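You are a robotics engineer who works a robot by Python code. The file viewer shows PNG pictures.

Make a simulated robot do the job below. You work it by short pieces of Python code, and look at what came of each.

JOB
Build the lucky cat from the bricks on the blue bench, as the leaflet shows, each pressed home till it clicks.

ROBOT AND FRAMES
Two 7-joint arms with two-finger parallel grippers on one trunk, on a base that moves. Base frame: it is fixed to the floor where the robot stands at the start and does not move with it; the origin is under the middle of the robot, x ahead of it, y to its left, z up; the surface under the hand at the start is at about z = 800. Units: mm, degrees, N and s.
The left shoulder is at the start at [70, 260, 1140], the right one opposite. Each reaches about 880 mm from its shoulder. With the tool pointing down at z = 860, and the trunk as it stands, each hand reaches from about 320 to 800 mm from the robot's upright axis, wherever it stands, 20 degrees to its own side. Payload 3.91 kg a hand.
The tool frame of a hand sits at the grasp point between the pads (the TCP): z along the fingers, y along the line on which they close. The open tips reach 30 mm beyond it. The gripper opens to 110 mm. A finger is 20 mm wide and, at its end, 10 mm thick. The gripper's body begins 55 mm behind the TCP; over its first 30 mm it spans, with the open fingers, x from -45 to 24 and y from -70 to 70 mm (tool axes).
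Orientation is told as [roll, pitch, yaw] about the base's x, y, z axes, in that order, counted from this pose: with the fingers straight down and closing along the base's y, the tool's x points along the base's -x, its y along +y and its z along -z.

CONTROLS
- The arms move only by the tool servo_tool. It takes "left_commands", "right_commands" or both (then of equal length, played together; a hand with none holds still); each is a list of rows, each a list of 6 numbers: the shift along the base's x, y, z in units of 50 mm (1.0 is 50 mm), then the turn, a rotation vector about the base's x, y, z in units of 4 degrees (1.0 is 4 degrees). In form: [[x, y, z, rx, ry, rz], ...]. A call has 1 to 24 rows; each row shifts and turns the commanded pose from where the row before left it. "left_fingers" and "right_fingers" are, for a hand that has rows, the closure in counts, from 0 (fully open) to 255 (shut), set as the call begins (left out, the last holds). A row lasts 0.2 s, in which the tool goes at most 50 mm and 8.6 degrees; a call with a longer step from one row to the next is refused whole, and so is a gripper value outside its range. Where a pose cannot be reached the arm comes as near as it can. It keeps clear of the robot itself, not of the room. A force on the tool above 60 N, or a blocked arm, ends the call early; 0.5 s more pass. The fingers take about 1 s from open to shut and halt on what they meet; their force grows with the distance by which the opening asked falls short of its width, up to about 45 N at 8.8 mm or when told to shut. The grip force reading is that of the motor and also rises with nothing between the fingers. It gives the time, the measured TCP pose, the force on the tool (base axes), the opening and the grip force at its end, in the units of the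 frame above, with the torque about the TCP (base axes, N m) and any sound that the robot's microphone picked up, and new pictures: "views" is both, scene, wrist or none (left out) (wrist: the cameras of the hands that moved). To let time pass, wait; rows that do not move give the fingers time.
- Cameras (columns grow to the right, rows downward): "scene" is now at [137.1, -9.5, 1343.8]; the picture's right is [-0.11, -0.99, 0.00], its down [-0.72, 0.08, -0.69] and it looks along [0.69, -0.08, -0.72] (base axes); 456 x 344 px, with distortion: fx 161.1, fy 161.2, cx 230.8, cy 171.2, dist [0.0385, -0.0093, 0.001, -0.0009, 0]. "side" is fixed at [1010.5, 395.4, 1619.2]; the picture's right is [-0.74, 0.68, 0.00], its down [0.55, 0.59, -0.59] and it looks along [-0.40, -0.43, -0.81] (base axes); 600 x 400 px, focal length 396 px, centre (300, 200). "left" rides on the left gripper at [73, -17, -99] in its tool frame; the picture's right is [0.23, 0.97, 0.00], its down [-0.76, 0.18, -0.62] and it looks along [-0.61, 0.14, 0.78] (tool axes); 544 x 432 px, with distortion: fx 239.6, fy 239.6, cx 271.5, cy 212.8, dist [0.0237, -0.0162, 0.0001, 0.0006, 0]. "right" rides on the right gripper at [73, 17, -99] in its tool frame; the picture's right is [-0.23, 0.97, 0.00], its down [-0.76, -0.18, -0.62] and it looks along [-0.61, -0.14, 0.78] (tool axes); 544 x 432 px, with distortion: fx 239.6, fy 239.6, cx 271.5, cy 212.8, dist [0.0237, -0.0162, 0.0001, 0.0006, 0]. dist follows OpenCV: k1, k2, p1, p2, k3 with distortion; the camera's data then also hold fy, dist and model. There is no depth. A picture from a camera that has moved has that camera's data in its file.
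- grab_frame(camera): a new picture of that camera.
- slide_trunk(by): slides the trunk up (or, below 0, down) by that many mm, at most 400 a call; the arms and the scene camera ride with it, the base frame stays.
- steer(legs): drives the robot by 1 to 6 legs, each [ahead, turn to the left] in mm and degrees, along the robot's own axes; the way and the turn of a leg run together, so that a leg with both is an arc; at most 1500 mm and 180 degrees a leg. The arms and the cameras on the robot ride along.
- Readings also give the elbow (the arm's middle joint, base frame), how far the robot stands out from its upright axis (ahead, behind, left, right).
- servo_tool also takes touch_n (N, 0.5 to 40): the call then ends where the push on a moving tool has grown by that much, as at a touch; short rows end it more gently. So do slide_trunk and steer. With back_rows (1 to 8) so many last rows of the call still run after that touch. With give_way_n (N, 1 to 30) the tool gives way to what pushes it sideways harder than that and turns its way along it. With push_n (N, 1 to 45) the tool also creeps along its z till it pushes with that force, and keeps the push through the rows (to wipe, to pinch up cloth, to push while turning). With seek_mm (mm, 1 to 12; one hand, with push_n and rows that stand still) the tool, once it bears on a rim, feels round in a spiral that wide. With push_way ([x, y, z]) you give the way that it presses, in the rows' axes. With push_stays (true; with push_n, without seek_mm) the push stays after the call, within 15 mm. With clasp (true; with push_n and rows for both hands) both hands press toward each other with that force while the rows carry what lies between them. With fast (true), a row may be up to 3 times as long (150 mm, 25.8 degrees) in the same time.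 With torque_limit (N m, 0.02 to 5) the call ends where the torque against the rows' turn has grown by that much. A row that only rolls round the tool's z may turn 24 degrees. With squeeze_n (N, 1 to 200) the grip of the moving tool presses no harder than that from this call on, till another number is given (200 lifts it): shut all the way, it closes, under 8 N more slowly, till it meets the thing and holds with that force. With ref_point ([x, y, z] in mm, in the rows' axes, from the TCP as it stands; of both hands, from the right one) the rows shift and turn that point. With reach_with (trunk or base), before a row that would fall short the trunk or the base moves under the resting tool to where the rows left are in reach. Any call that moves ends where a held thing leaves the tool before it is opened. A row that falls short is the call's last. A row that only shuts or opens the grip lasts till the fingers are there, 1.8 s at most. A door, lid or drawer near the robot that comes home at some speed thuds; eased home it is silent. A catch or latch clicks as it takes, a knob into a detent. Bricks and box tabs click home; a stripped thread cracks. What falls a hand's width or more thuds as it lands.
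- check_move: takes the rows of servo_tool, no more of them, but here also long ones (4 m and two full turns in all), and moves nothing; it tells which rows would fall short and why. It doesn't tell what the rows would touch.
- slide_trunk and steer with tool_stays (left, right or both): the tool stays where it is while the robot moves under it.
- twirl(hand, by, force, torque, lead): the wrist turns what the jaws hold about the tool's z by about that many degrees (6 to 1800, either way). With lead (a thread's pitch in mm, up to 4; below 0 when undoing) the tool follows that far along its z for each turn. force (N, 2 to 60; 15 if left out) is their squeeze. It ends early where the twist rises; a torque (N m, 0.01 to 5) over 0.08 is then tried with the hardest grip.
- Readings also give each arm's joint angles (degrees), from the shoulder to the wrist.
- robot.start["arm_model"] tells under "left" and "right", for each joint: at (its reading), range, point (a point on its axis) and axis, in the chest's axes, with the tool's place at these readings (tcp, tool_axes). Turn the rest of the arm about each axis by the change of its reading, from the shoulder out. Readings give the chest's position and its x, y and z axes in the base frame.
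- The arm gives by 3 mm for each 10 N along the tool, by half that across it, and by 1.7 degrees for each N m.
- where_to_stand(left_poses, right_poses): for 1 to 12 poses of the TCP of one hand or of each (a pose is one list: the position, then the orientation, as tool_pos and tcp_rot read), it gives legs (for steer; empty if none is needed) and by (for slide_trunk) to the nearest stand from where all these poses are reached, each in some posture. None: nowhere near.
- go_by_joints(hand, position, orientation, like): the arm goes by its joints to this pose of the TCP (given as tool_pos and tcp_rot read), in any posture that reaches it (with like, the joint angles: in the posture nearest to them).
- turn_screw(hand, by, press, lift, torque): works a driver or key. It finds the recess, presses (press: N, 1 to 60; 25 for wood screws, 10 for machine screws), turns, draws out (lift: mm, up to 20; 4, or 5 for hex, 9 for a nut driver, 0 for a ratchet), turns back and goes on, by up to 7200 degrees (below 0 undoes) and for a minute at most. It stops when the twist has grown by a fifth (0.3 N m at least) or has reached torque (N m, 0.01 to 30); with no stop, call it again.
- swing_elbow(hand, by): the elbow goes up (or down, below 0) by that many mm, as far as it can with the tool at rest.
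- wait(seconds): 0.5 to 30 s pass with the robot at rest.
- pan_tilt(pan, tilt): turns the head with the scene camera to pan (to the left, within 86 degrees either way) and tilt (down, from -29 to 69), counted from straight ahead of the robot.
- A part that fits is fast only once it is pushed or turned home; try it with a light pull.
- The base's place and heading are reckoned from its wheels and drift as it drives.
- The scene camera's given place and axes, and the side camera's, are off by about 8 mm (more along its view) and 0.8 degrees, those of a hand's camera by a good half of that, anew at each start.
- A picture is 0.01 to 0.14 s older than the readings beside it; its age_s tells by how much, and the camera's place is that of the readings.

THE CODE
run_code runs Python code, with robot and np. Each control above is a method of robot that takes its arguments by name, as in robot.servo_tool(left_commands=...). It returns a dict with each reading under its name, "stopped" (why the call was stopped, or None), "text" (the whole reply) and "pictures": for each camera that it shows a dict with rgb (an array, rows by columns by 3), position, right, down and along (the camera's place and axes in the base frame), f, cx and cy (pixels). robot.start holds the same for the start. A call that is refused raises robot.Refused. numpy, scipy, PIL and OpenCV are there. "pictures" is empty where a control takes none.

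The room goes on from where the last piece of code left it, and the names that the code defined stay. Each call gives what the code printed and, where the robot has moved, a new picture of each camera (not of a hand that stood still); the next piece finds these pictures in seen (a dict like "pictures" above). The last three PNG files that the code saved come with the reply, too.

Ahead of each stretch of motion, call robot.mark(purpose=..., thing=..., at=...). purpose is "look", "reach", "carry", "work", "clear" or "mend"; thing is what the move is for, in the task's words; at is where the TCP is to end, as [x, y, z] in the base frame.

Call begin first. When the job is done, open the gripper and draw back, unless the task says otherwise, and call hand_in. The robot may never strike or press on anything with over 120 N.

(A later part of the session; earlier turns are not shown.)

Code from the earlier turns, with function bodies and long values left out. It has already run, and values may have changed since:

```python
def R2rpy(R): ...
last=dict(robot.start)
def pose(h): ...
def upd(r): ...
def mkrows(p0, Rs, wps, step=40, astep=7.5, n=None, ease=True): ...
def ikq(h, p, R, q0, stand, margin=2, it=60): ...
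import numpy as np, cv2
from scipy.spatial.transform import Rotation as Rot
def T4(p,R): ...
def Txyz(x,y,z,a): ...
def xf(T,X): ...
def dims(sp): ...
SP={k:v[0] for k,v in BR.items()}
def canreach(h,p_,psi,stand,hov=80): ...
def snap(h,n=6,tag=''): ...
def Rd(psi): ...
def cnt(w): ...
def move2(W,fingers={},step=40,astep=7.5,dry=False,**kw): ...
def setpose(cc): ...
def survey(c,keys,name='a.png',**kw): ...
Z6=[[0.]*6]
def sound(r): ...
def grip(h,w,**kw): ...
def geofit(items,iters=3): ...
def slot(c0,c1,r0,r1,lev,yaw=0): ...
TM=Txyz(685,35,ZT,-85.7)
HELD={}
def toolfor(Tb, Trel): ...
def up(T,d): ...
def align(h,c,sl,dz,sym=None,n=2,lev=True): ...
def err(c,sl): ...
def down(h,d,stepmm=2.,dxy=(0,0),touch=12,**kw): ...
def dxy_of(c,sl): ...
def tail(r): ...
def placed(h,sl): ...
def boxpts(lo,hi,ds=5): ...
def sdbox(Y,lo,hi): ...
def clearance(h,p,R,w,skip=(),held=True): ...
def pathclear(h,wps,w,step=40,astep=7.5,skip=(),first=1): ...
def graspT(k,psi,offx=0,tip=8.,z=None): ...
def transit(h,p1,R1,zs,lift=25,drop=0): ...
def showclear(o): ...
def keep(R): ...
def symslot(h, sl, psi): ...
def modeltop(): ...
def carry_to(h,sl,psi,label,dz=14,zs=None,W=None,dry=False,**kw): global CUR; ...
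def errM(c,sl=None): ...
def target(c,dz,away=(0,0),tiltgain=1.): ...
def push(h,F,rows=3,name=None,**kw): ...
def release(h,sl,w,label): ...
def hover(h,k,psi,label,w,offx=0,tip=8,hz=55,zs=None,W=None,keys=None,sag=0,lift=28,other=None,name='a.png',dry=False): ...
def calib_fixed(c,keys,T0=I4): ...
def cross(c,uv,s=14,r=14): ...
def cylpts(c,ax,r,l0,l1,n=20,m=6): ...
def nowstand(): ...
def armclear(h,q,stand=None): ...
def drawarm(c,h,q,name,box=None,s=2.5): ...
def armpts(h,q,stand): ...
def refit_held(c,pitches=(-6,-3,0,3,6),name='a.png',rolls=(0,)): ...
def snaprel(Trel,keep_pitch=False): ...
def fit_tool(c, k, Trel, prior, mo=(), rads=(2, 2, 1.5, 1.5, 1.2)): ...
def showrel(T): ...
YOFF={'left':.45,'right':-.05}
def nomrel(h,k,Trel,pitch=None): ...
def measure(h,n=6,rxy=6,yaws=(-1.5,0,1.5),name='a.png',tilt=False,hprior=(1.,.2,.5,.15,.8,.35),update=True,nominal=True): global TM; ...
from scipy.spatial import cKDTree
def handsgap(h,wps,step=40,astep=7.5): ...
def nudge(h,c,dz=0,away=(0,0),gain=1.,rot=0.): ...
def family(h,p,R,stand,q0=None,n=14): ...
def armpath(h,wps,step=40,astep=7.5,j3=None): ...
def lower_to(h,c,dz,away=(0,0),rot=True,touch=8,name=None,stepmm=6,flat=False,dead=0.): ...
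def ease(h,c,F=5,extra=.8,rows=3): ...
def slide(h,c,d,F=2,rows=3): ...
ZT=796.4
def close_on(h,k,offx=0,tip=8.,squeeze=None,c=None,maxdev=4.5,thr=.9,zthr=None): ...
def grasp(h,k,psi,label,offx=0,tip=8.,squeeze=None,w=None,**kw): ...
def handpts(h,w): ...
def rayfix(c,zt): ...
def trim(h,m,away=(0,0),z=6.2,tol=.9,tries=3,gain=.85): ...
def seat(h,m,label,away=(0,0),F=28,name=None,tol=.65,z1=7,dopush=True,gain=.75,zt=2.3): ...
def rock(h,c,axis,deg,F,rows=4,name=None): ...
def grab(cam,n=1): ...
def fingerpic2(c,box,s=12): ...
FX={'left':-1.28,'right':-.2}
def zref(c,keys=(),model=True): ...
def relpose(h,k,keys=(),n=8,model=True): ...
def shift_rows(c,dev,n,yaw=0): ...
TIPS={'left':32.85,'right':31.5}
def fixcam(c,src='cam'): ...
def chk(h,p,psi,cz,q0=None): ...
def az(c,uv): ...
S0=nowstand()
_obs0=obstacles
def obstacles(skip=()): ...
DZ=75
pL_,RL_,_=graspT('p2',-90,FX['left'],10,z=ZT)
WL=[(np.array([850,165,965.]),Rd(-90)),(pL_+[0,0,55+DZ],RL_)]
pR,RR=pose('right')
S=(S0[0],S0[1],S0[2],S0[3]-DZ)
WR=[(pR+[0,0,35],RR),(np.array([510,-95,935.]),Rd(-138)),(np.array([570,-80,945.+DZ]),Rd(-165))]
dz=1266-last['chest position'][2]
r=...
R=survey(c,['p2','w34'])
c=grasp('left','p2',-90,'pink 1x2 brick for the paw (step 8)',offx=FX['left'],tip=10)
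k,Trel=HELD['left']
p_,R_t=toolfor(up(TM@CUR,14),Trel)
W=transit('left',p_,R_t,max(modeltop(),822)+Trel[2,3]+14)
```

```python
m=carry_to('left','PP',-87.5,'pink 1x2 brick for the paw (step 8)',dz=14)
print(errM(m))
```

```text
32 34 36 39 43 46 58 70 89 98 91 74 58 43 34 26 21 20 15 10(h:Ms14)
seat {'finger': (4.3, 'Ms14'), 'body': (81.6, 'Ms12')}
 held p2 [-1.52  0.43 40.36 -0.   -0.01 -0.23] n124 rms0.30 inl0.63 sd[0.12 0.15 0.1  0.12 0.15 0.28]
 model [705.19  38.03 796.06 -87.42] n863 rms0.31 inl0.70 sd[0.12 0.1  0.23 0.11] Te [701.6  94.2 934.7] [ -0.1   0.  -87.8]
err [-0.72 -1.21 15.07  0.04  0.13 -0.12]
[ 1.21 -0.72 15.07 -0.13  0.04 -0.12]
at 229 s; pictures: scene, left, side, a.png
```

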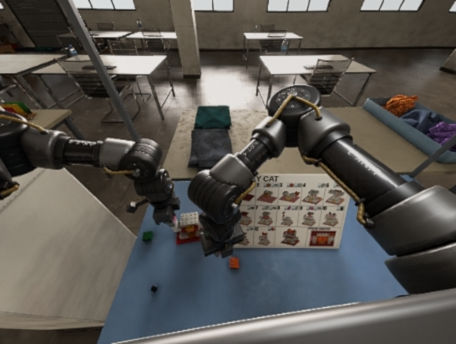

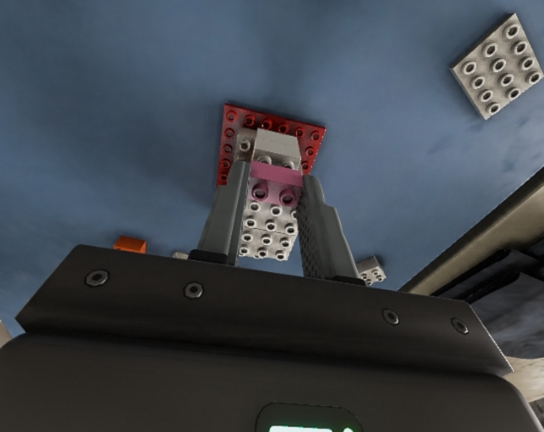

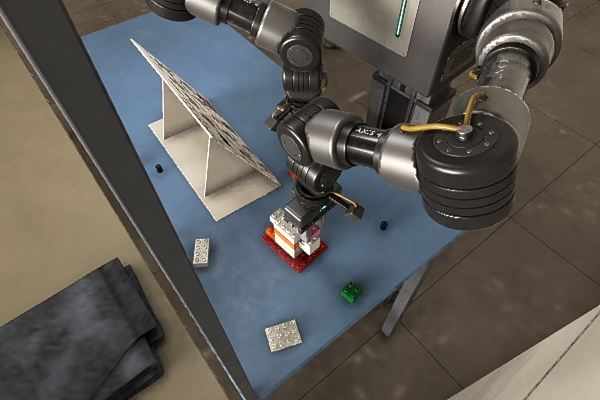

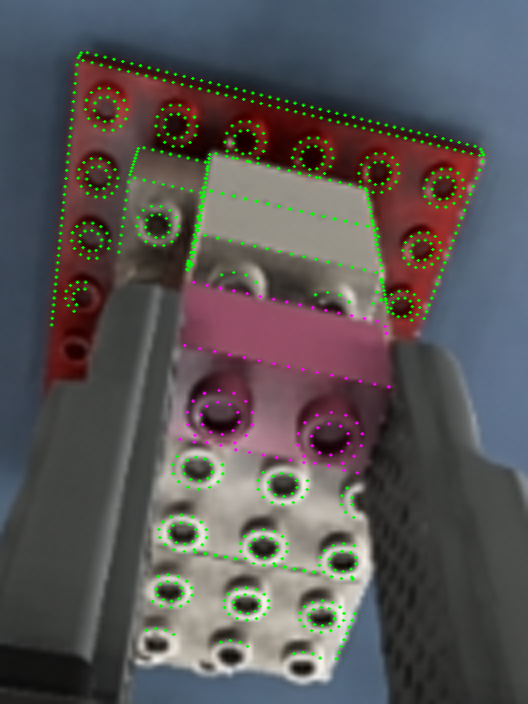

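```python
m=seat('left',m,'pink 1x2 brick for the paw (step 8)',F=14,name='a.png')
```

```text
lower: stopped None F [0.3, -0.5, 0.4] None
 held p2 [-1.49  0.46 40.37 -0.01  0.   -0.22] n126 rms0.26 inl0.74 sd[0.12 0.15 0.1  0.12 0.15 0.28]
 model [705.56  37.69 796.44 -87.48] n801 rms0.31 inl0.71 sd[0.12 0.1  0.23 0.11] Te [702.6  95.5 927.7] [ -0.1   0.1 -87.3]
err [-0.49 -0.06  7.68 -0.1   0.14  0.37]
lower: stopped None F [0.0, 0.4, 2.5] None
 held p2 [-1.53  0.45 40.37 -0.   -0.01 -0.23] n126 rms0.26 inl0.75 sd[0.12 0.14 0.1  0.12 0.15 0.28]
 model [706.72  38.18 796.44 -87.41] n753 rms0.30 inl0.73 sd[0.13 0.11 0.22 0.12] Te [704.   96.  923.3] [ -0.1  -0.  -87.3]
err [-0.3   0.32  3.27 -0.09 -0.02  0.32]
if seated in the lead-in [-0.38  0.3   3.4 ]  if on the tops [-0.97  0.16  4.3 ]
push: heard click stopped None F [-0.5, 1.6, 11.7] M [0.0, 0.05, 0.0] heard: click
 held p2 [-1.48  0.44 40.38 -0.    0.01 -0.21] n95 rms0.23 inl0.74 sd[0.13 0.14 0.1  0.12 0.15 0.28]
 model [706.16  37.88 796.9  -87.41] n692 rms0.31 inl0.70 sd[0.13 0.12 0.23 0.12] Te [703.5  95.3 920.3] [ -0.1   0.2 -87.3]
err [-0.09  0.33 -0.24 -0.11  0.18  0.34]
at 232 s; pictures: scene, left, side, a.png
```

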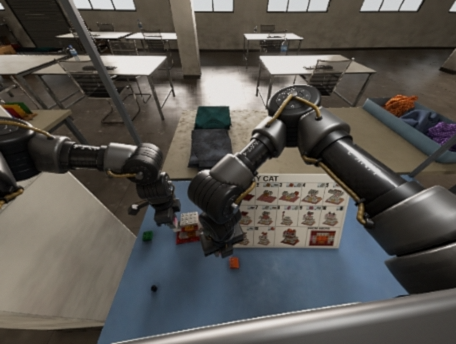

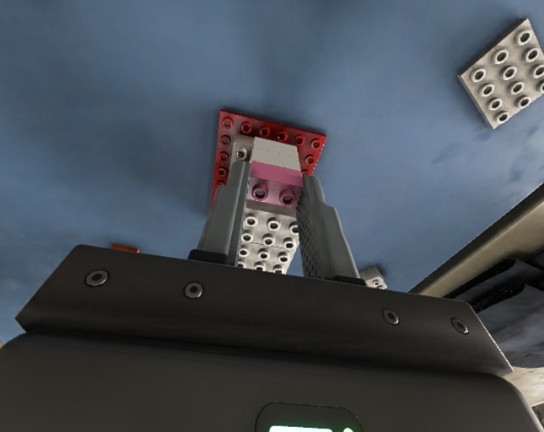

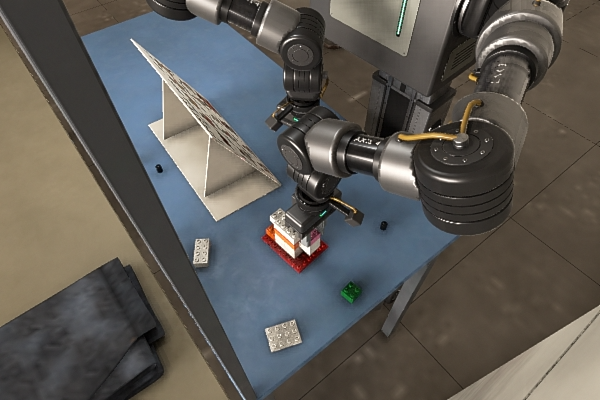

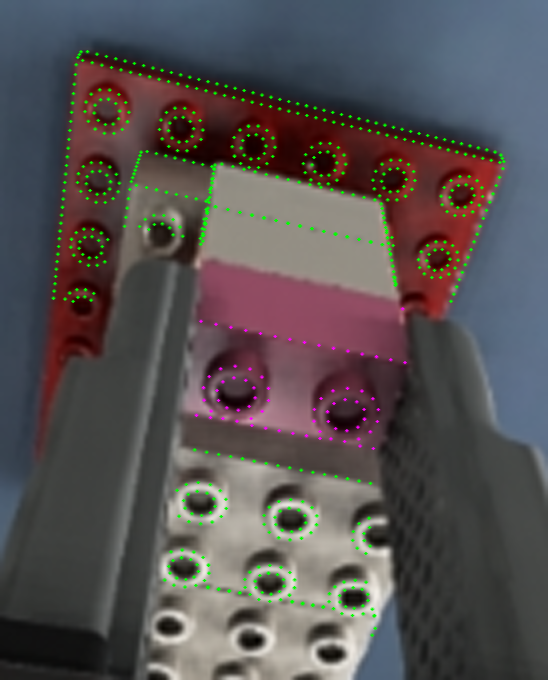

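```python
release('left','PP',46,'pink 1x2 brick for the paw (step 8)')
def rowsdelay(W,delay={},step=40,astep=7.5):
    rw={h:Z6*delay.get(h,0)+mkrows(*pose(h),W[h],step,astep) for h in W};n=max(len(v) for v in rw.values())
    return {h:v+Z6*(n-len(v)) for h,v in rw.items()},n
def gap2(rw):
    P={h:pose(h) for h in('left','right')};Q={h:np.array(last[h+'_joint angles'],float) for h in P};S_=nowstand();o=[]
    for i in range(len(list(rw.values())[0])):
        X={}
        for h in P:
            p,R=P[h]
            if h in rw:
                w=rw[h][i];p=p+np.array(w[:3])*50;R=Rot.from_rotvec(np.radians(np.array(w[3:])*4)).as_matrix()@R;P[h]=(p,R)
                Q[h]=ikq(h,p,R,Q[h],S_,it=60,margin=.3)[0]
            X[h]=np.concatenate([xf(T4(p,R),x) for x in handpts(h,last[h+'_gripper_width']).values()]+list(armpts(h,Q[h],S_).values()))
        o.append(round(float(cKDTree(X['left']).query(X['right'])[0].min())))
    return o
def run2(rw,fingers={},dry=False,**kw):
    n=len(list(rw.values())[0]);r=None
    for i in range(0,n,24):
        a={h+'_commands':rw[h][i:i+24] for h in rw};t=robot.check_move(**a)['text']
        if dry: print(n,t);return
        if 'every row is in reach' not in t: print('CHECK:',t);raise RuntimeError('reach')
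        for h in fingers: a[h+'_fingers']=int(round(fingers[h]))
        r=upd(robot.servo_tool(**a,**kw))
        if r['stopped']: print('STOPPED',r['stopped']);break
    return r
pL,RL=pose('left')
WL=[(pL+[0,0,28],RL),(np.array([680,160,958.]),Rd(-100)),(np.array([575,205,935.]),Rd(-150))]
showclear(pathclear('left',WL,46));print(armpath('left',WL))
CUR=symslot('right','NOSE',-177.5);k,Trel=HELD['right'];p_,R_t=toolfor(up(TM@CUR,14),Trel);print(p_,R2rpy(R_t))
WR=[(np.array([685,25,955.]),Rd(-177)),(p_,R_t)]
showclear(pathclear('right',WR,33));print(armpath('right',WR));print('seat',clearance('right',p_-[0,0,14],R_t,33,held=False))
rw,n=rowsdelay({'left':WL,'right':WR},{'right':3});print(gap2(rw));run2(rw,dry=True)
```

```text
released w 46.3 F [0.0, 0.1, 0.9] None
6(f:M15) 11(f:Ms15) 12(f:Ms15) 20 33 46 48 51 52 53 56 60 65 71 78 85 91 97 103 108 106 103
('189 218 255 266 275 284 293 302 312 322 326', array([ 106.,   36., -139.,  144.,  -54.,  -21.,   35.]))
[698.38  37.46 938.23] [  -0.     -0.03 -177.43]
68 66 65 67 70 58 46 35 25 21 15 10(h:Ms13)
('149 136 130 130 135 136', array([  95.,  -20., -112.,   78.,  -68.,    9.,    6.]))
seat {'finger': (0.6, 'Ms12'), 'body': (72.6, 'Ms15')}
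[86, 103, 137, 132, 100, 58, 32, 18, 35, 49, 54]
11 every row is in reach
at 233 s; pictures: scene, left, side
```

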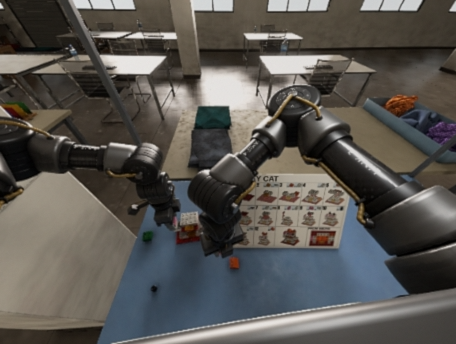

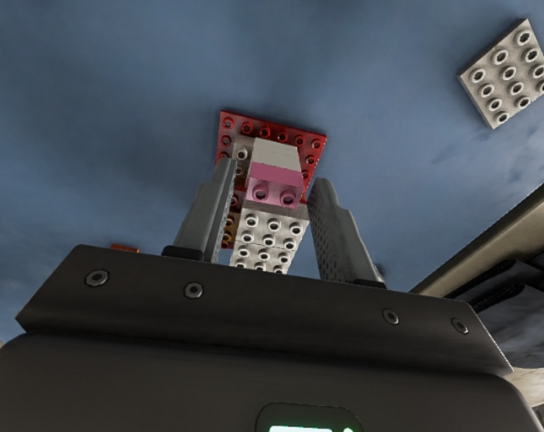

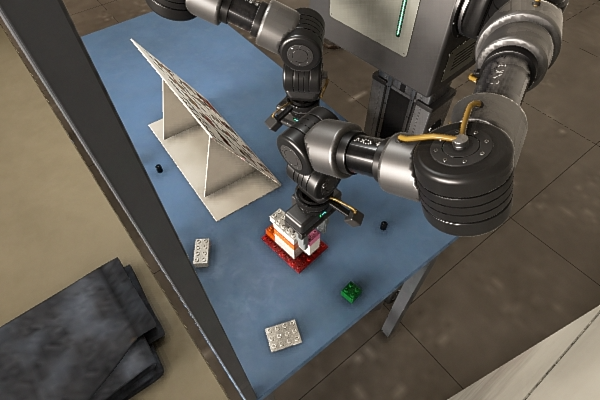

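```python
WL=[(pL+[0,0,28],RL),(np.array([685,170,958.]),Rd(-98)),(np.array([600,235,935.]),Rd(-135))]
print(armpath('left',WL))
q,e,pts=ikq('left',WL[-1][0],WL[-1][1],last['left_joint angles'],nowstand());print('elbow',pts[3].round())
rw,n=rowsdelay({'left':WL,'right':WR},{'right':5});g=gap2(rw);print(g)
if min(g)>45 and pts[3][1]<455:
    robot.mark(purpose='carry',thing='pink 1x2 brick for the nose (step 9)',at=[float(x) for x in p_-[0,0,14]])
    r=run2(rw);print(last['left_elbow'],last['chest position'])
    m=measure('right',rxy=4);print(errM(m))
```

```text
('189 221 259 279 294 309 324 339 346', array([  95.,   50., -118.,  139.,  -71.,  -15.,   40.]))
elbow [ 593.  454. 1282.]
[86, 106, 141, 163, 170, 157, 117, 98, 82, 62, 58]
[587.3, 457.7, 1272.3] [258.3, -78.2, 1268.7]
 held p1 [-0.13 -0.09 37.73 -0.    0.04 -0.05] n109 rms0.38 inl0.64 sd[0.13 0.18 0.1  0.12 0.15 0.28]
 model [702.67  39.55 796.91 -88.22] n1734 rms0.35 inl0.63 sd[0.04 0.05 0.16 0.06] Te [700.9  39.1 938.3] [  -0.1   -0.4 -177.5]
[ 0.23  5.82 14.02 -0.38  0.08  0.77]
at 235 s; pictures: scene, right, left, side, a.png
```

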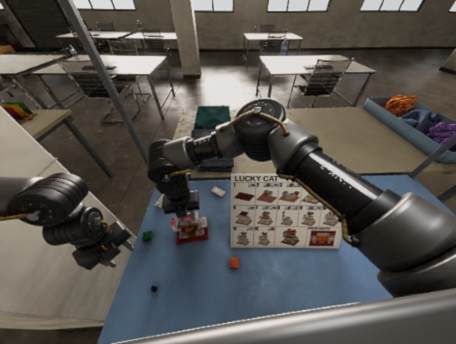

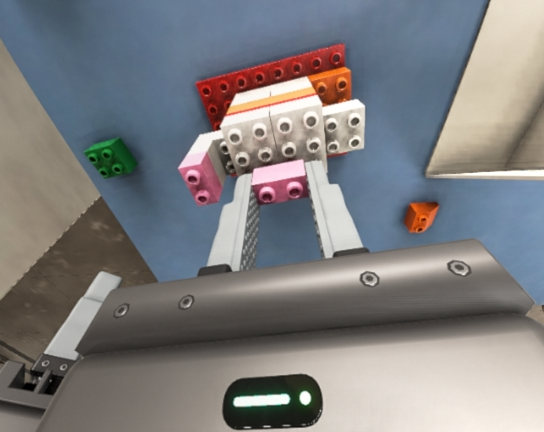

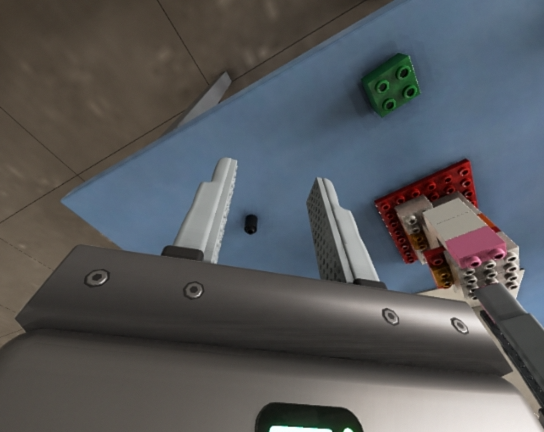

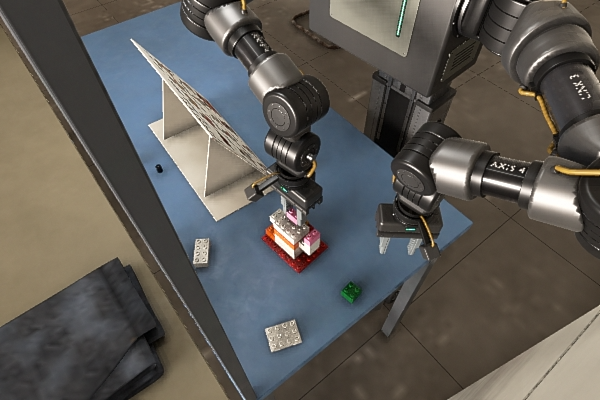

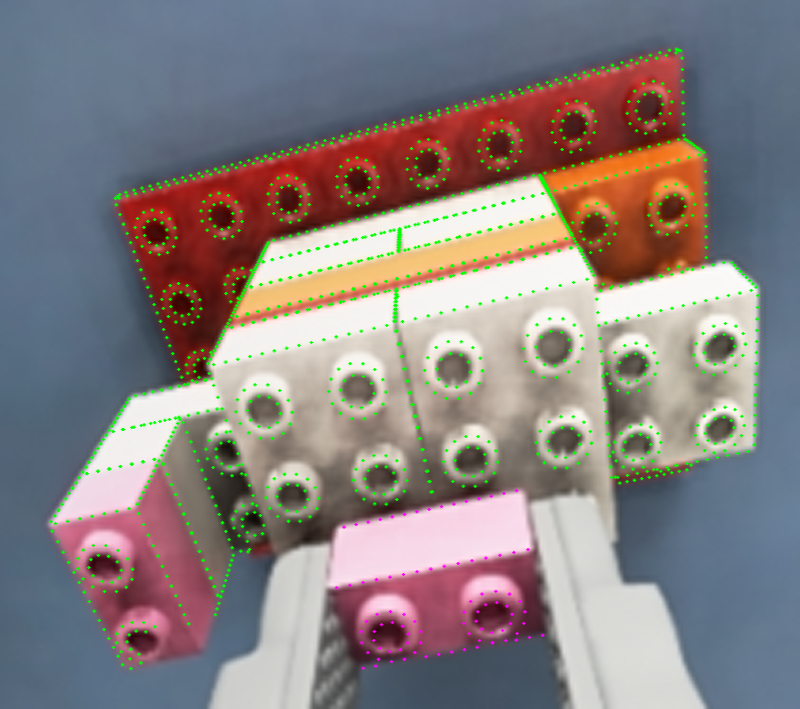

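```python
m=seat('right',m,'pink 1x2 brick for the nose (step 9)',F=15,name='a.png')
```

```text
lower: stopped None F [1.1, 0.2, -0.5] None
 held p1 [-0.11 -0.11 37.73 -0.    0.04 -0.04] n113 rms0.39 inl0.66 sd[0.13 0.17 0.1  0.12 0.15 0.28]
 model [704.51  40.33 796.15 -87.84] n1754 rms0.34 inl0.65 sd[0.04 0.04 0.14 0.05] Te [696.8  39.9 929.7] [  -0.1    0.1 -177.9]
err [-0.02  0.17  6.25  0.12  0.09 -0.03]
lower: stopped None F [-1.0, -0.4, 3.5] None
 held p1 [-0.11 -0.1  37.74 -0.    0.04 -0.04] n110 rms0.38 inl0.66 sd[0.13 0.18 0.1  0.12 0.15 0.28]
 model [705.38  39.24 796.96 -88.13] n1747 rms0.34 inl0.63 sd[0.04 0.04 0.13 0.05] Te [696.8  38.7 926.8] [   0.1    0.2 -178. ]
err [ 0.16 -0.6   2.5   0.19 -0.06  0.18]
if seated in the lead-in [ 0.26 -0.01  3.4 ]  if on the tops [0.36 0.57 4.3 ]
push: heard click stopped None F [0.3, -1.8, 13.2] M [0.06, 0.01, 0.02] heard: click
 held p1 [-0.26 -0.08 37.74 -0.    0.02 -0.02] n74 rms0.33 inl0.60 sd[0.14 0.18 0.1  0.12 0.15 0.28]
 model [705.19  39.21 797.03 -88.13] n1738 rms0.34 inl0.64 sd[0.04 0.04 0.13 0.05] Te [696.6  38.6 923.9] [  -0.1    0.2 -178. ]
err [ 0.21 -0.75 -0.44  0.26  0.11  0.15]
at 238 s; pictures: scene, right, side, a.png
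```

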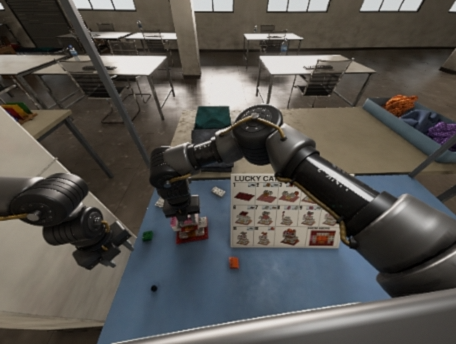

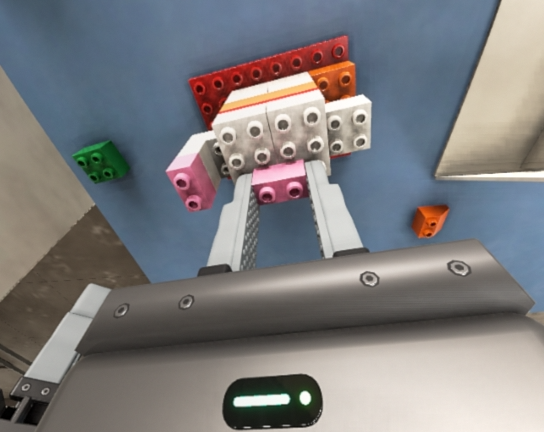

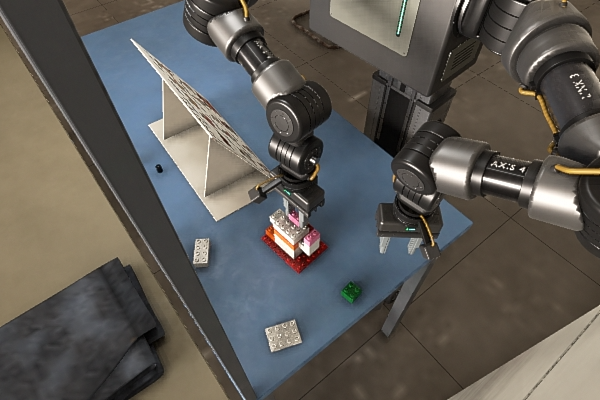

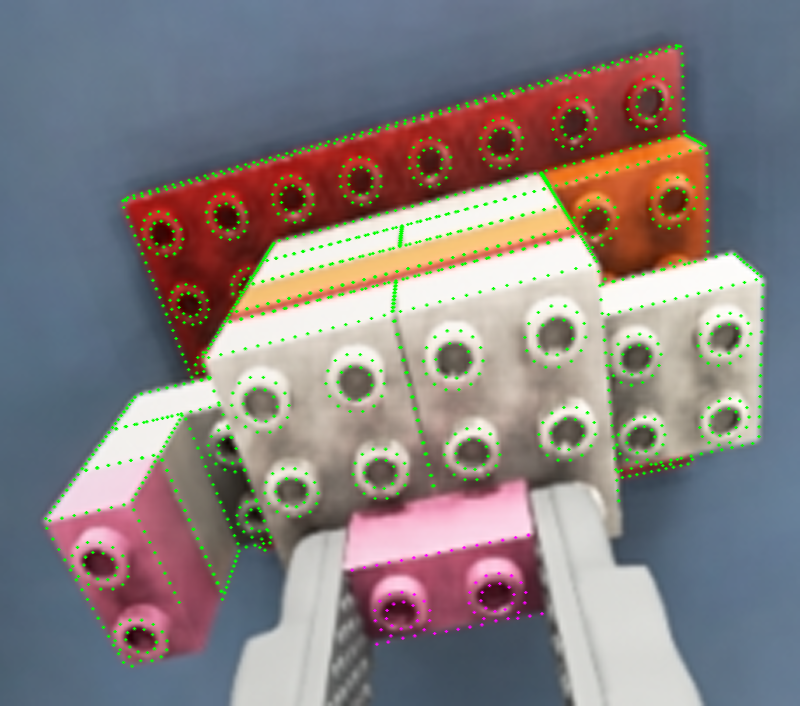

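```python
def release_up(h,sl,w,label,lift=30,sag=0,wait=3,**kw):
    placed(h,sl);p,_=pose(h)
    robot.mark(purpose='clear',thing=label,at=[float(p[0]),float(p[1]),float(p[2]+lift)])
    rows=Z6*wait+[[0,0,float((lift+sag)*f/50),0,0,0] for f in(.35,.65)]
    r=upd(robot.servo_tool(**{h+'_commands':rows,h+'_fingers':int(round(cnt(w)))},**kw));print('released w',last[h+'_gripper_width'],'F',last[h+'_ft_force'],r.get('heard'),r['stopped'])
pg,Rg,psi=graspT('w24b',-219,0,11,z=ZT);print(pg,psi)
pR,RR=pose('right')
W=[(pR+[0,0,32],RR),(np.array([790,15,958.]),Rd(-190)),(np.array([865,-55,925.]),Rd(-214)),(pg+[0,0,55],Rg),(pg,Rg)]
showclear(pathclear('right',W,84,skip=['w24b']));print(armpath('right',W));move2({'right':W},dry=True)
```

```text
[884.18 -81.43 837.4 ] -218.75159503226084
-0(f:Ms15) 9(f:Ms15) 15 21 28 35 46 58 64 58 53 49 47 48 49 56 64 69 69 69
('140 129 116 106 89 78 73 67 39fo 22fo', array([  78.,  -23., -144.,   21.,  -55.,   39.,   11.]))
10 every row is in reach
at 238 s; pictures: scene, side
```

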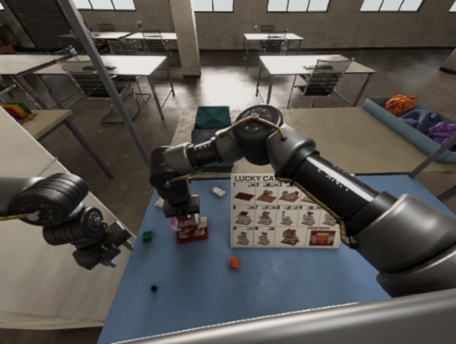

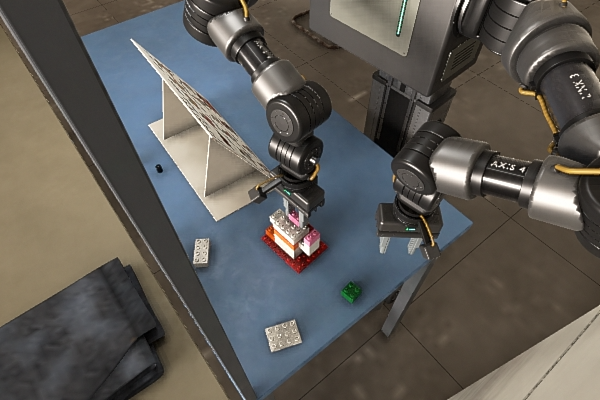

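```python
release_up('right','NOSE',42,'pink 1x2 brick for the nose (step 9)',lift=32,sag=3)
c=hover('right','w24b',-219,'white 2x4 brick (step 9)',84,tip=11,W=[(np.array([790,15,958.]),Rd(-190)),(np.array([865,-55,925.]),Rd(-214))],keys=['k12'])
print(last['right_joint angles'],last['chest position'],armclear('right',last['right_joint angles']))
cs=grab('side',4);drawarm(cs,'right',last['right_joint angles'],'b.png',box=(100,0,420,300),s=3.5)
```

```text
released w 41.8 F [-1.0, -0.3, 0.6] None None
18 19 24 36 48 62 69 62 56 51 48 47 48 50 47 41
at grasp {'finger': (69.2, 'k12'), 'body': (77.8, 'leaflet')}
hover off [-0.1 -0.3 -1.5] elbow [676.0, -195.3, 1218.8]
w24b [881.68 -80.32 796.38  51.17] d [-2.5   1.11  0.22 -0.08] n361 rms0.23 inl0.83 sd[0.08 0.21 0.44 0.25]
[84.4, -18.3, -125.1, 28.4, -67.9, 26.4, 2.5] [257.5, -77.7, 1270.1] {'j6': 66, 'j5': 92, 'fore': 77, 'elbow': 94, 'upper': 132}
at 242 s; pictures: scene, right, side, a.png, b.png
```

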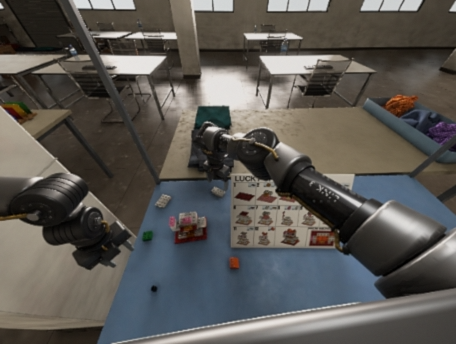

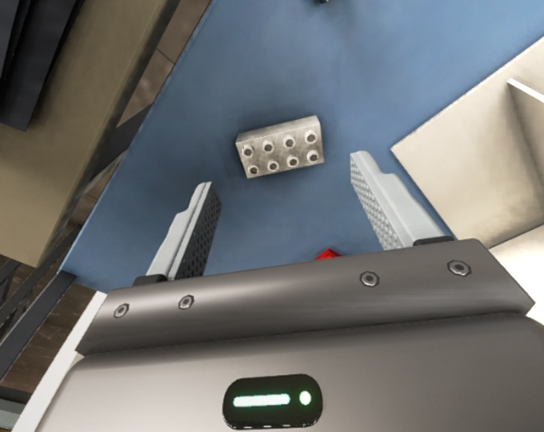

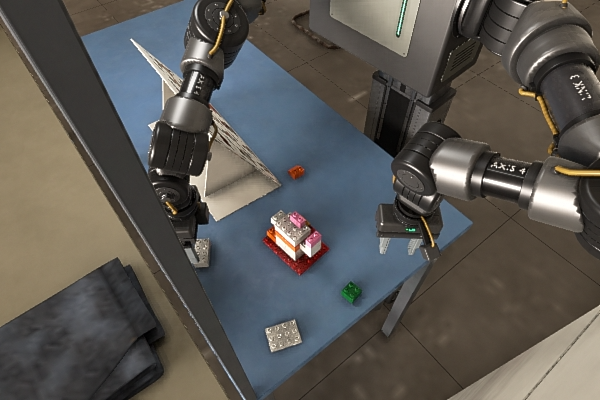

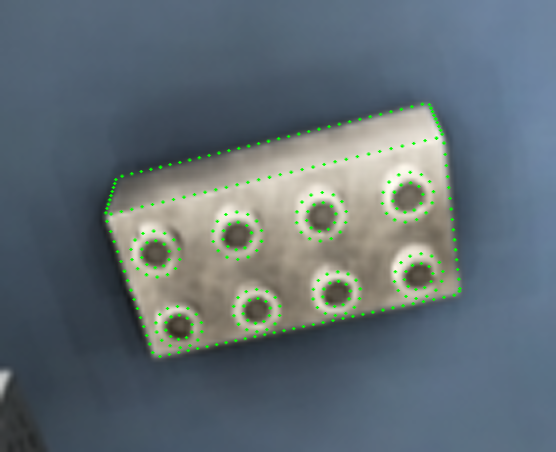

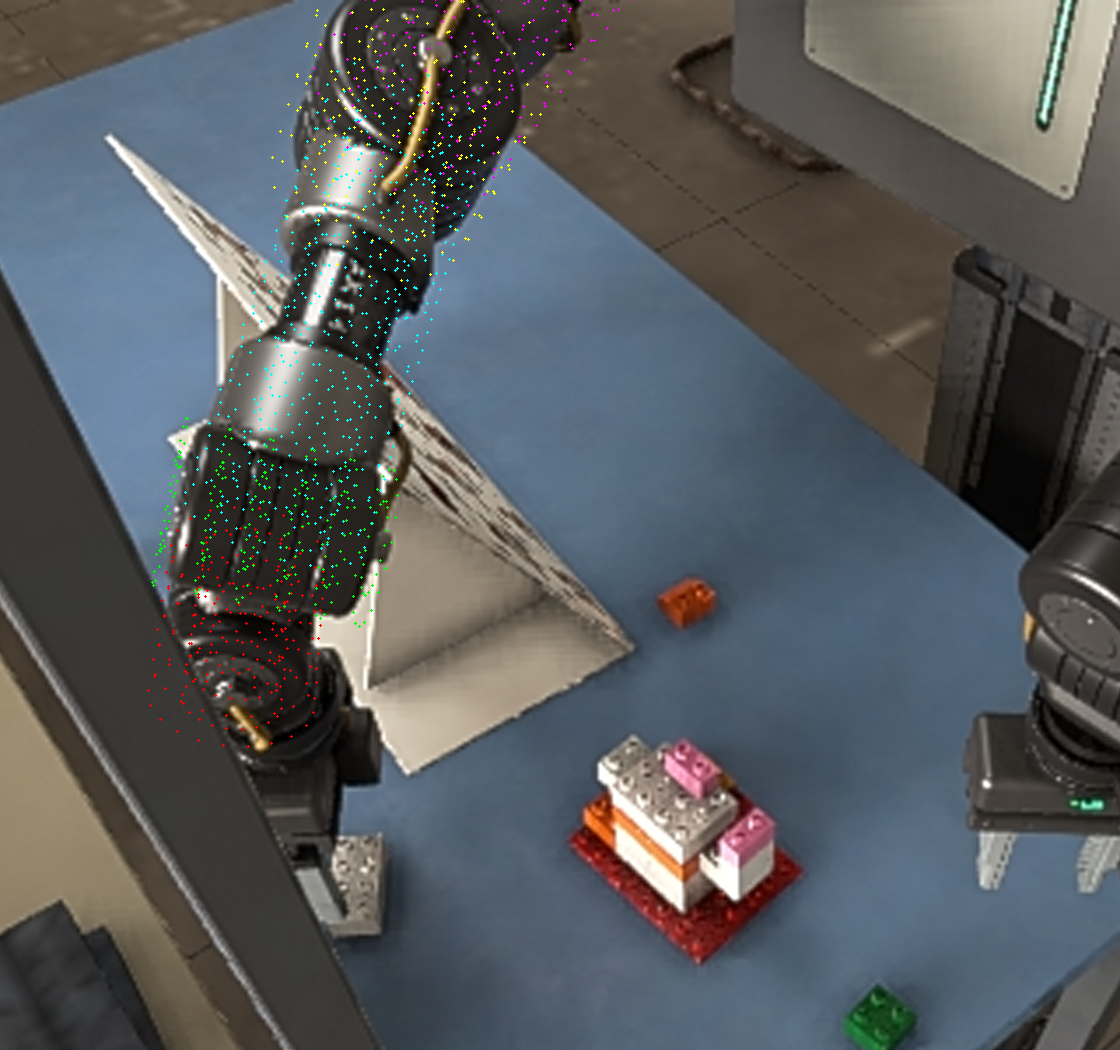

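```python
c=grasp('right','w24b',-219,'white 2x4 brick (step 9)',offx=0,tip=11)
print(last['right_joint angles'],last['chest position'],armclear('right',last['right_joint angles']))
pR,RR=pose('right');k,Trel=HELD['right'];CUR=symslot('right','HB',-177.5);p_,R_t=toolfor(up(TM@CUR,30),Trel)
Wc=[(pR+[0,0,35],RR),(np.array([858,-52,935.]),Rd(-211)),(np.array([790,10,968.]),Rd(-190)),(p_+[12,0,9],Rd(-178.5))]
carry_to('right','HB',-177.5,'white 2x4 brick (step 9)',dz=30,W=Wc,dry=True);print(armpath('right',Wc+[(p_,R_t)]),handsgap('right',Wc+[(p_,R_t)]))
```

```text
open [-0.23  0.71 41.41  0.06  0.11  0.49] n347 rms0.32 inl0.74 sd[0.07 0.17 0.26 0.24] F [-0.2, 0.1, -0.5] ztab 797.0
 shut [-0.87 -0.19 41.44 -0.01  0.    0.09] n350 rms0.30 inl0.63 sd[0.11 0.08 0.13 0.12 0.14 0.19] w 62.4 45.1 ztab 796.9 moved False
[78.2, -22.1, -141.4, 22.5, -56.2, 36.1, 9.6] [258.1, -78.9, 1272.8] {'j6': 65, 'j5': 60, 'fore': 27, 'elbow': 71, 'upper': 119}
69 69 61 53 47 44 43 46 49 54 60 56 46 39 35 23 15 7(h:Ms16)
seat {'finger': (5.3, 'Ms12'), 'body': (70.0, 'Ms16')}
9 every row is in reach
('45 64 70 78 90 106 120 138 138', array([  96.,  -20., -111.,   72.,  -69.,   12.,    2.])) [301, 287, 264, 231, 195, 160, 122, 84, 74]
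at 245 s; pictures: scene, right, side
```

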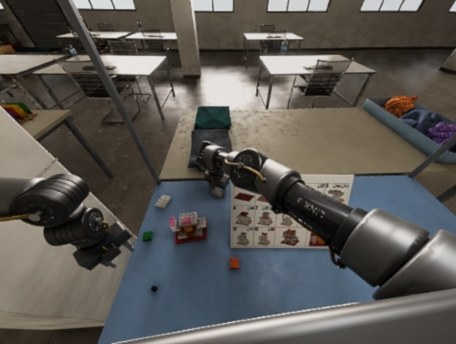

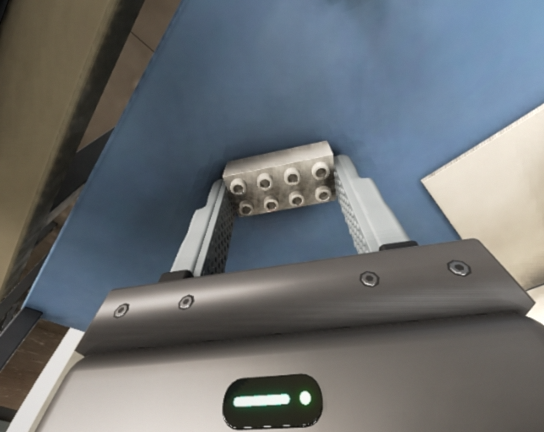

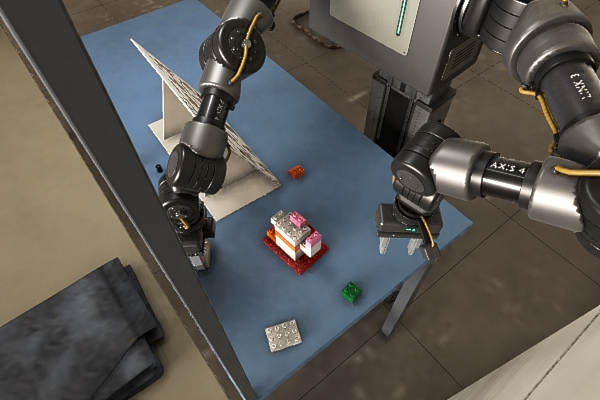

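```python
m=carry_to('right','HB',-177.5,'white 2x4 brick (step 9)',dz=30,W=Wc)
print(errM(m))
```

```text
69 69 61 53 47 44 43 46 49 54 60 56 46 39 35 23 15 7(h:Ms16)
seat {'finger': (5.3, 'Ms12'), 'body': (70.0, 'Ms16')}
 held w24b [-0.86 -0.14 41.46  0.    0.08  0.04] n340 rms0.33 inl0.67 sd[0.09 0.08 0.1  0.12 0.14 0.19]
 model [704.43  43.46 796.66 -88.36] n1330 rms0.34 inl0.67 sd[0.06 0.08 0.25 0.07] Te [721.8  36.7 957.8] [   0.3   -0.1 -178.2]
err [-7.38 -0.3  30.08 -0.02  0.29  0.07]
[ 7.38  0.3  30.08  0.02 -0.29  0.07]
at 247 s; pictures: scene, right, side, a.png
```

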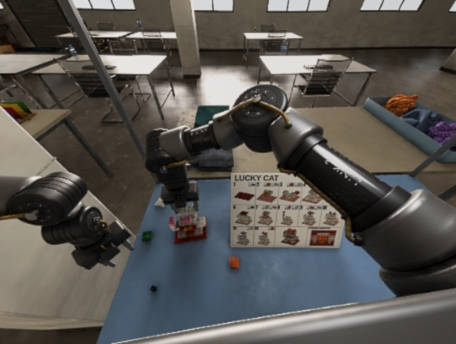

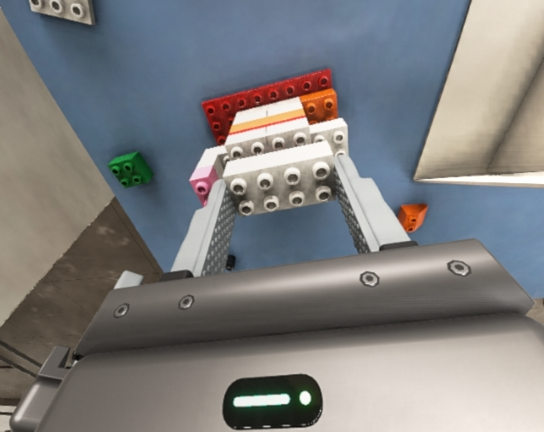

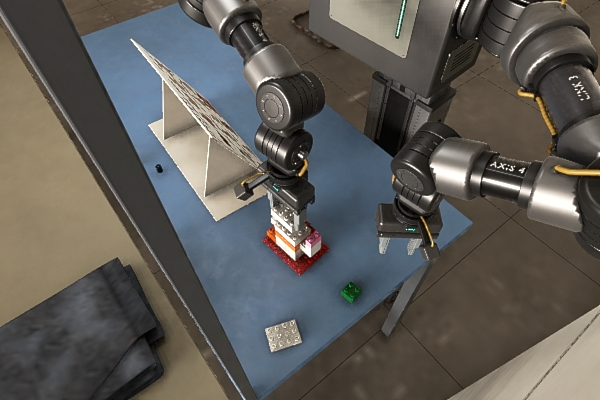

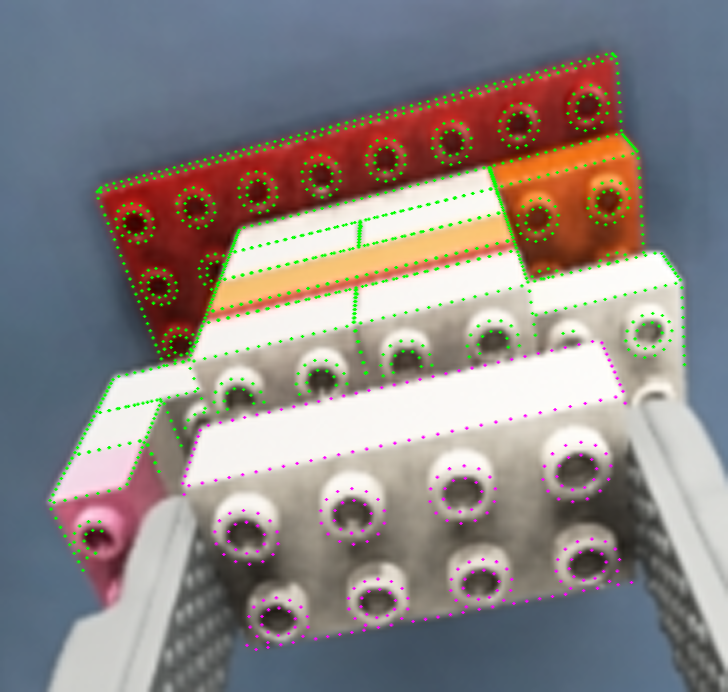

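```python
m=seat('right',m,'white 2x4 brick (step 9)',away=(0,1.4),F=32,name='a.png')
```

```text
lower: stopped None F [0.8, -0.7, -0.9] None
 held w24b [-0.96 -0.12 41.48 -0.    0.08  0.02] n326 rms0.31 inl0.65 sd[0.09 0.09 0.1  0.12 0.14 0.19]
 model [705.36  45.41 796.94 -88.38] n1227 rms0.34 inl0.67 sd[0.06 0.08 0.21 0.07] Te [723.5  43.5 934.8] [  -0.2    0.  -178.4]
err [ 2.15  1.15  6.8   0.12  0.22 -0.  ]
lower: stopped None F [-0.2, 0.5, 0.1] None
 held w24b [-0.93 -0.13 41.49 -0.    0.08  0.05] n336 rms0.31 inl0.67 sd[0.09 0.08 0.1  0.12 0.14 0.19]
 model [705.74  44.55 796.95 -88.36] n1227 rms0.34 inl0.68 sd[0.05 0.07 0.21 0.07] Te [722.8  44.2 934.5] [  -0.2    0.2 -178.3]
err [ 0.61  0.28  6.48  0.26  0.18 -0.01]
lower: stopped None F [0.1, -0.3, 3.0] None
 held w24b [-1.07 -0.11 41.51 -0.    0.06  0.05] n317 rms0.31 inl0.64 sd[0.09 0.09 0.1  0.12 0.14 0.19]
 model [704.48  44.94 797.15 -88.44] n1216 rms0.35 inl0.69 sd[0.05 0.07 0.2  0.07] Te [722.1  44.9 932.3] [  -0.2    0.  -178.3]
err [0.33 0.58 4.09 0.07 0.16 0.05]
if seated in the lead-in [0.25 0.14 3.4 ]  if on the tops [0.35 0.71 4.3 ]
push: heard None stopped None F [0.3, -2.4, 30.8] M [0.04, 0.31, -0.11] 
 held w24b [-1.08 -0.11 41.54 -0.01  0.06  0.06] n329 rms0.29 inl0.66 sd[0.09 0.09 0.1  0.12 0.14 0.18]
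 model [704.16  45.75 796.49 -88.4 ] n1197 rms0.34 inl0.66 sd[0.05 0.08 0.2  0.07] Te [721.9  45.5 931.5] [  -0.5   -0.1 -178.6]
err [ 0.32  0.5   3.89 -0.07  0.46 -0.23]
at 251 s; pictures: scene, right, side, a.png
```

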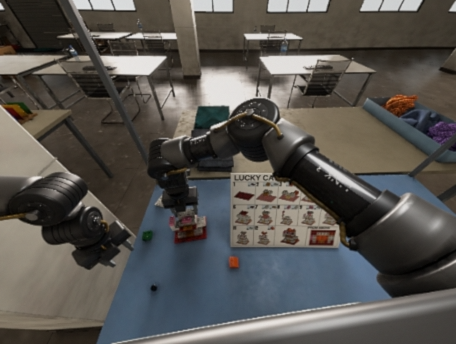

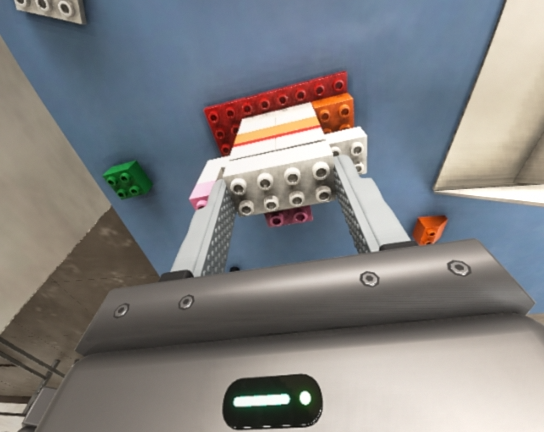

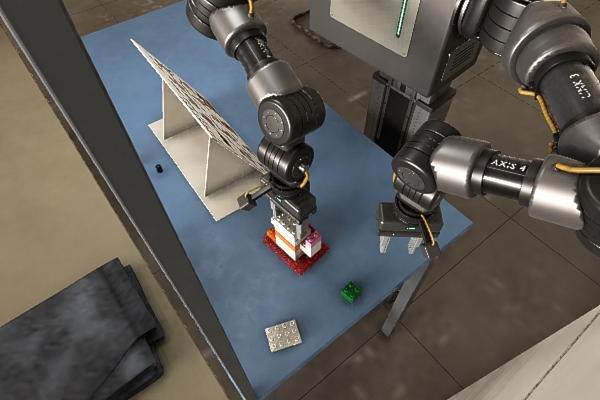

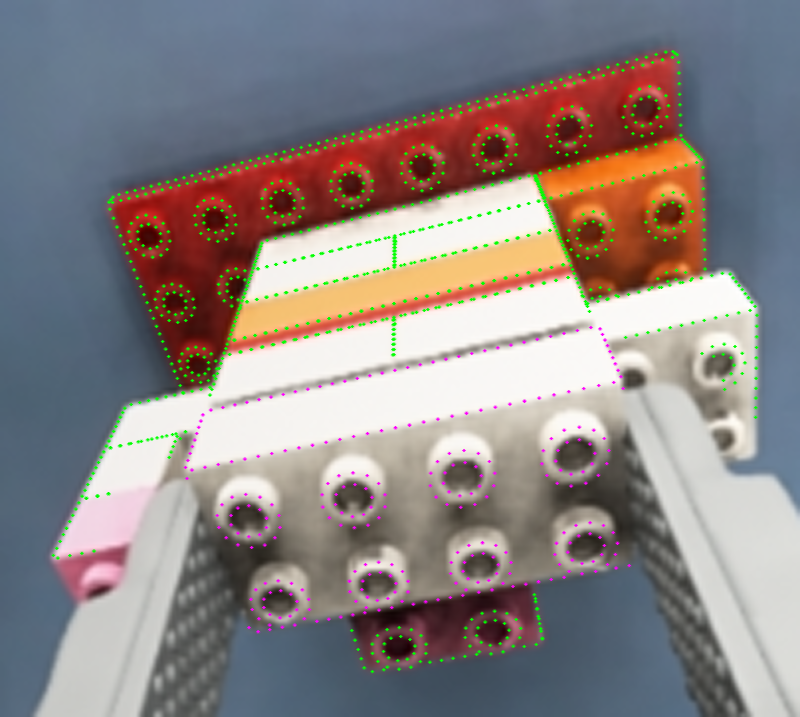

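```python
m=slide('right',m,(-0.3,-0.7),F=2,rows=4)
print(rayfix(m,3.4),rayfix(m,4.3),last['right_moment'])
```

```text
slide (-0.3, -0.7) F [-0.4, 0.1, 3.5] click None
 held w24b [-1.12 -0.1  41.52 -0.01  0.04  0.11] n240 rms0.33 inl0.58 sd[0.1  0.09 0.1  0.12 0.15 0.2 ]
 model [704.66  44.92 797.26 -88.86] n1203 rms0.35 inl0.69 sd[0.05 0.07 0.19 0.07] Te [721.6  44.9 928.2] [  -0.1    0.2 -178.3]
err [ 0.23 -0.07 -0.22  0.23  0.05  0.41]
[0.61 2.24 3.4 ] [0.7  2.82 4.3 ] [-0.04, 0.0, 0.02]
at 252 s; pictures: scene, right, side
```

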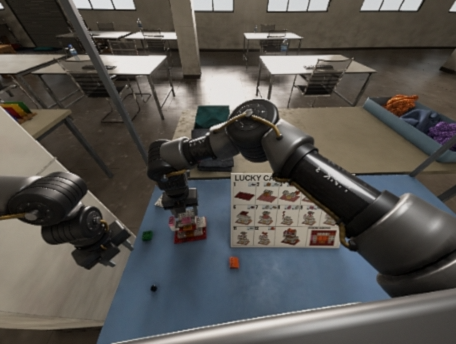

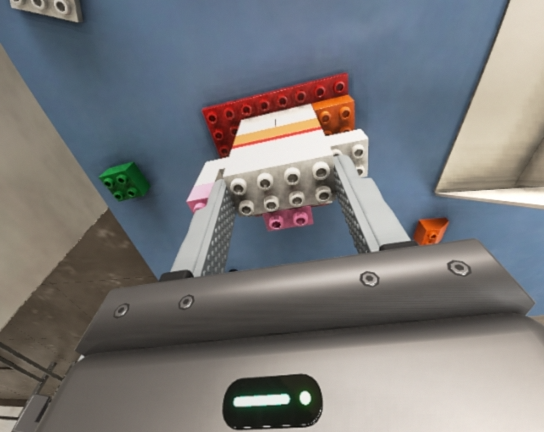

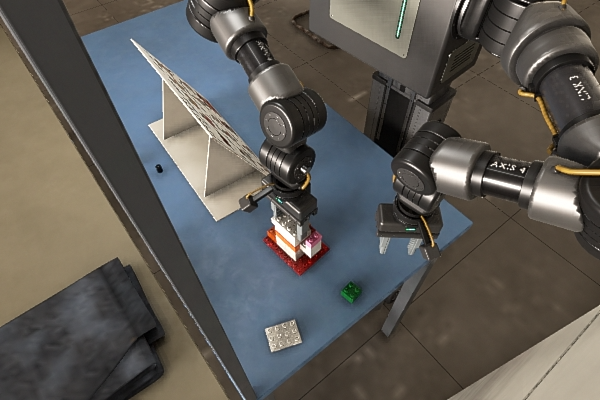

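```python
release('right','HB',68.5,'white 2x4 brick (step 9)')
print(last['right_tool_pos'],last['chest position'])
if last['right_gripper_width']>66 and np.abs(last['right_ft_force']).max()<3:
    p,_=pose('right');robot.mark(purpose='clear',thing='white 2x4 brick (step 9)',at=[float(p[0]),float(p[1]),float(p[2]+72)])
    r=upd(robot.slide_trunk(by=72.));print(r['stopped'],r.get('heard'),last['left_tool_pos'],last['right_tool_pos'],last['chest position'])
    m=measure('right',rxy=4,name='a.png')
    c=fixcam(snap('left'));setpose(c);R=survey(c,['k1','g22'],name='b.png')
print(SP['k1'],dims(SP['k1']),SP['s1'],TIPS,FX,YOFF)
```

```text
released w 68.3 F [-0.2, -0.4, 0.2] None
[721.2, 45.6, 928.3] [258.2, -78.5, 1266.7]
None None [599.6, 235.9, 1001.5] [722.3, 46.4, 999.9] [259.6, -77.5, 1337.8]
 model [704.89  47.16 797.1  -88.77] n1959 rms0.33 inl0.62 sd[0.05 0.07 0.22 0.07] Te [722.   47.  999.1] [  -0.     0.1 -178.3]
k1 [516.47 148.97 791.92   0.  ] d [-0.33 -2.85 -0.46  0.  ] n95 rms0.38 inl0.79 sd[0.71 0.87 1.47]
g22 [700.15 214.89 793.87   4.94] d [-0.96 -0.31 -1.17  0.83] n232 rms0.31 inl0.60 sd[0.25 0.37 1.15 0.65]
(1, 1, 'r') (7.9025413180582795, 7.9025413180582795, 19.2) (2, 2, 's') {'left': 32.85, 'right': 31.5} {'left': -1.28, 'right': -0.2} {'left': 0.45, 'right': -0.05}
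at 254 s; pictures: scene, right, left, side, a.png, b.png
```

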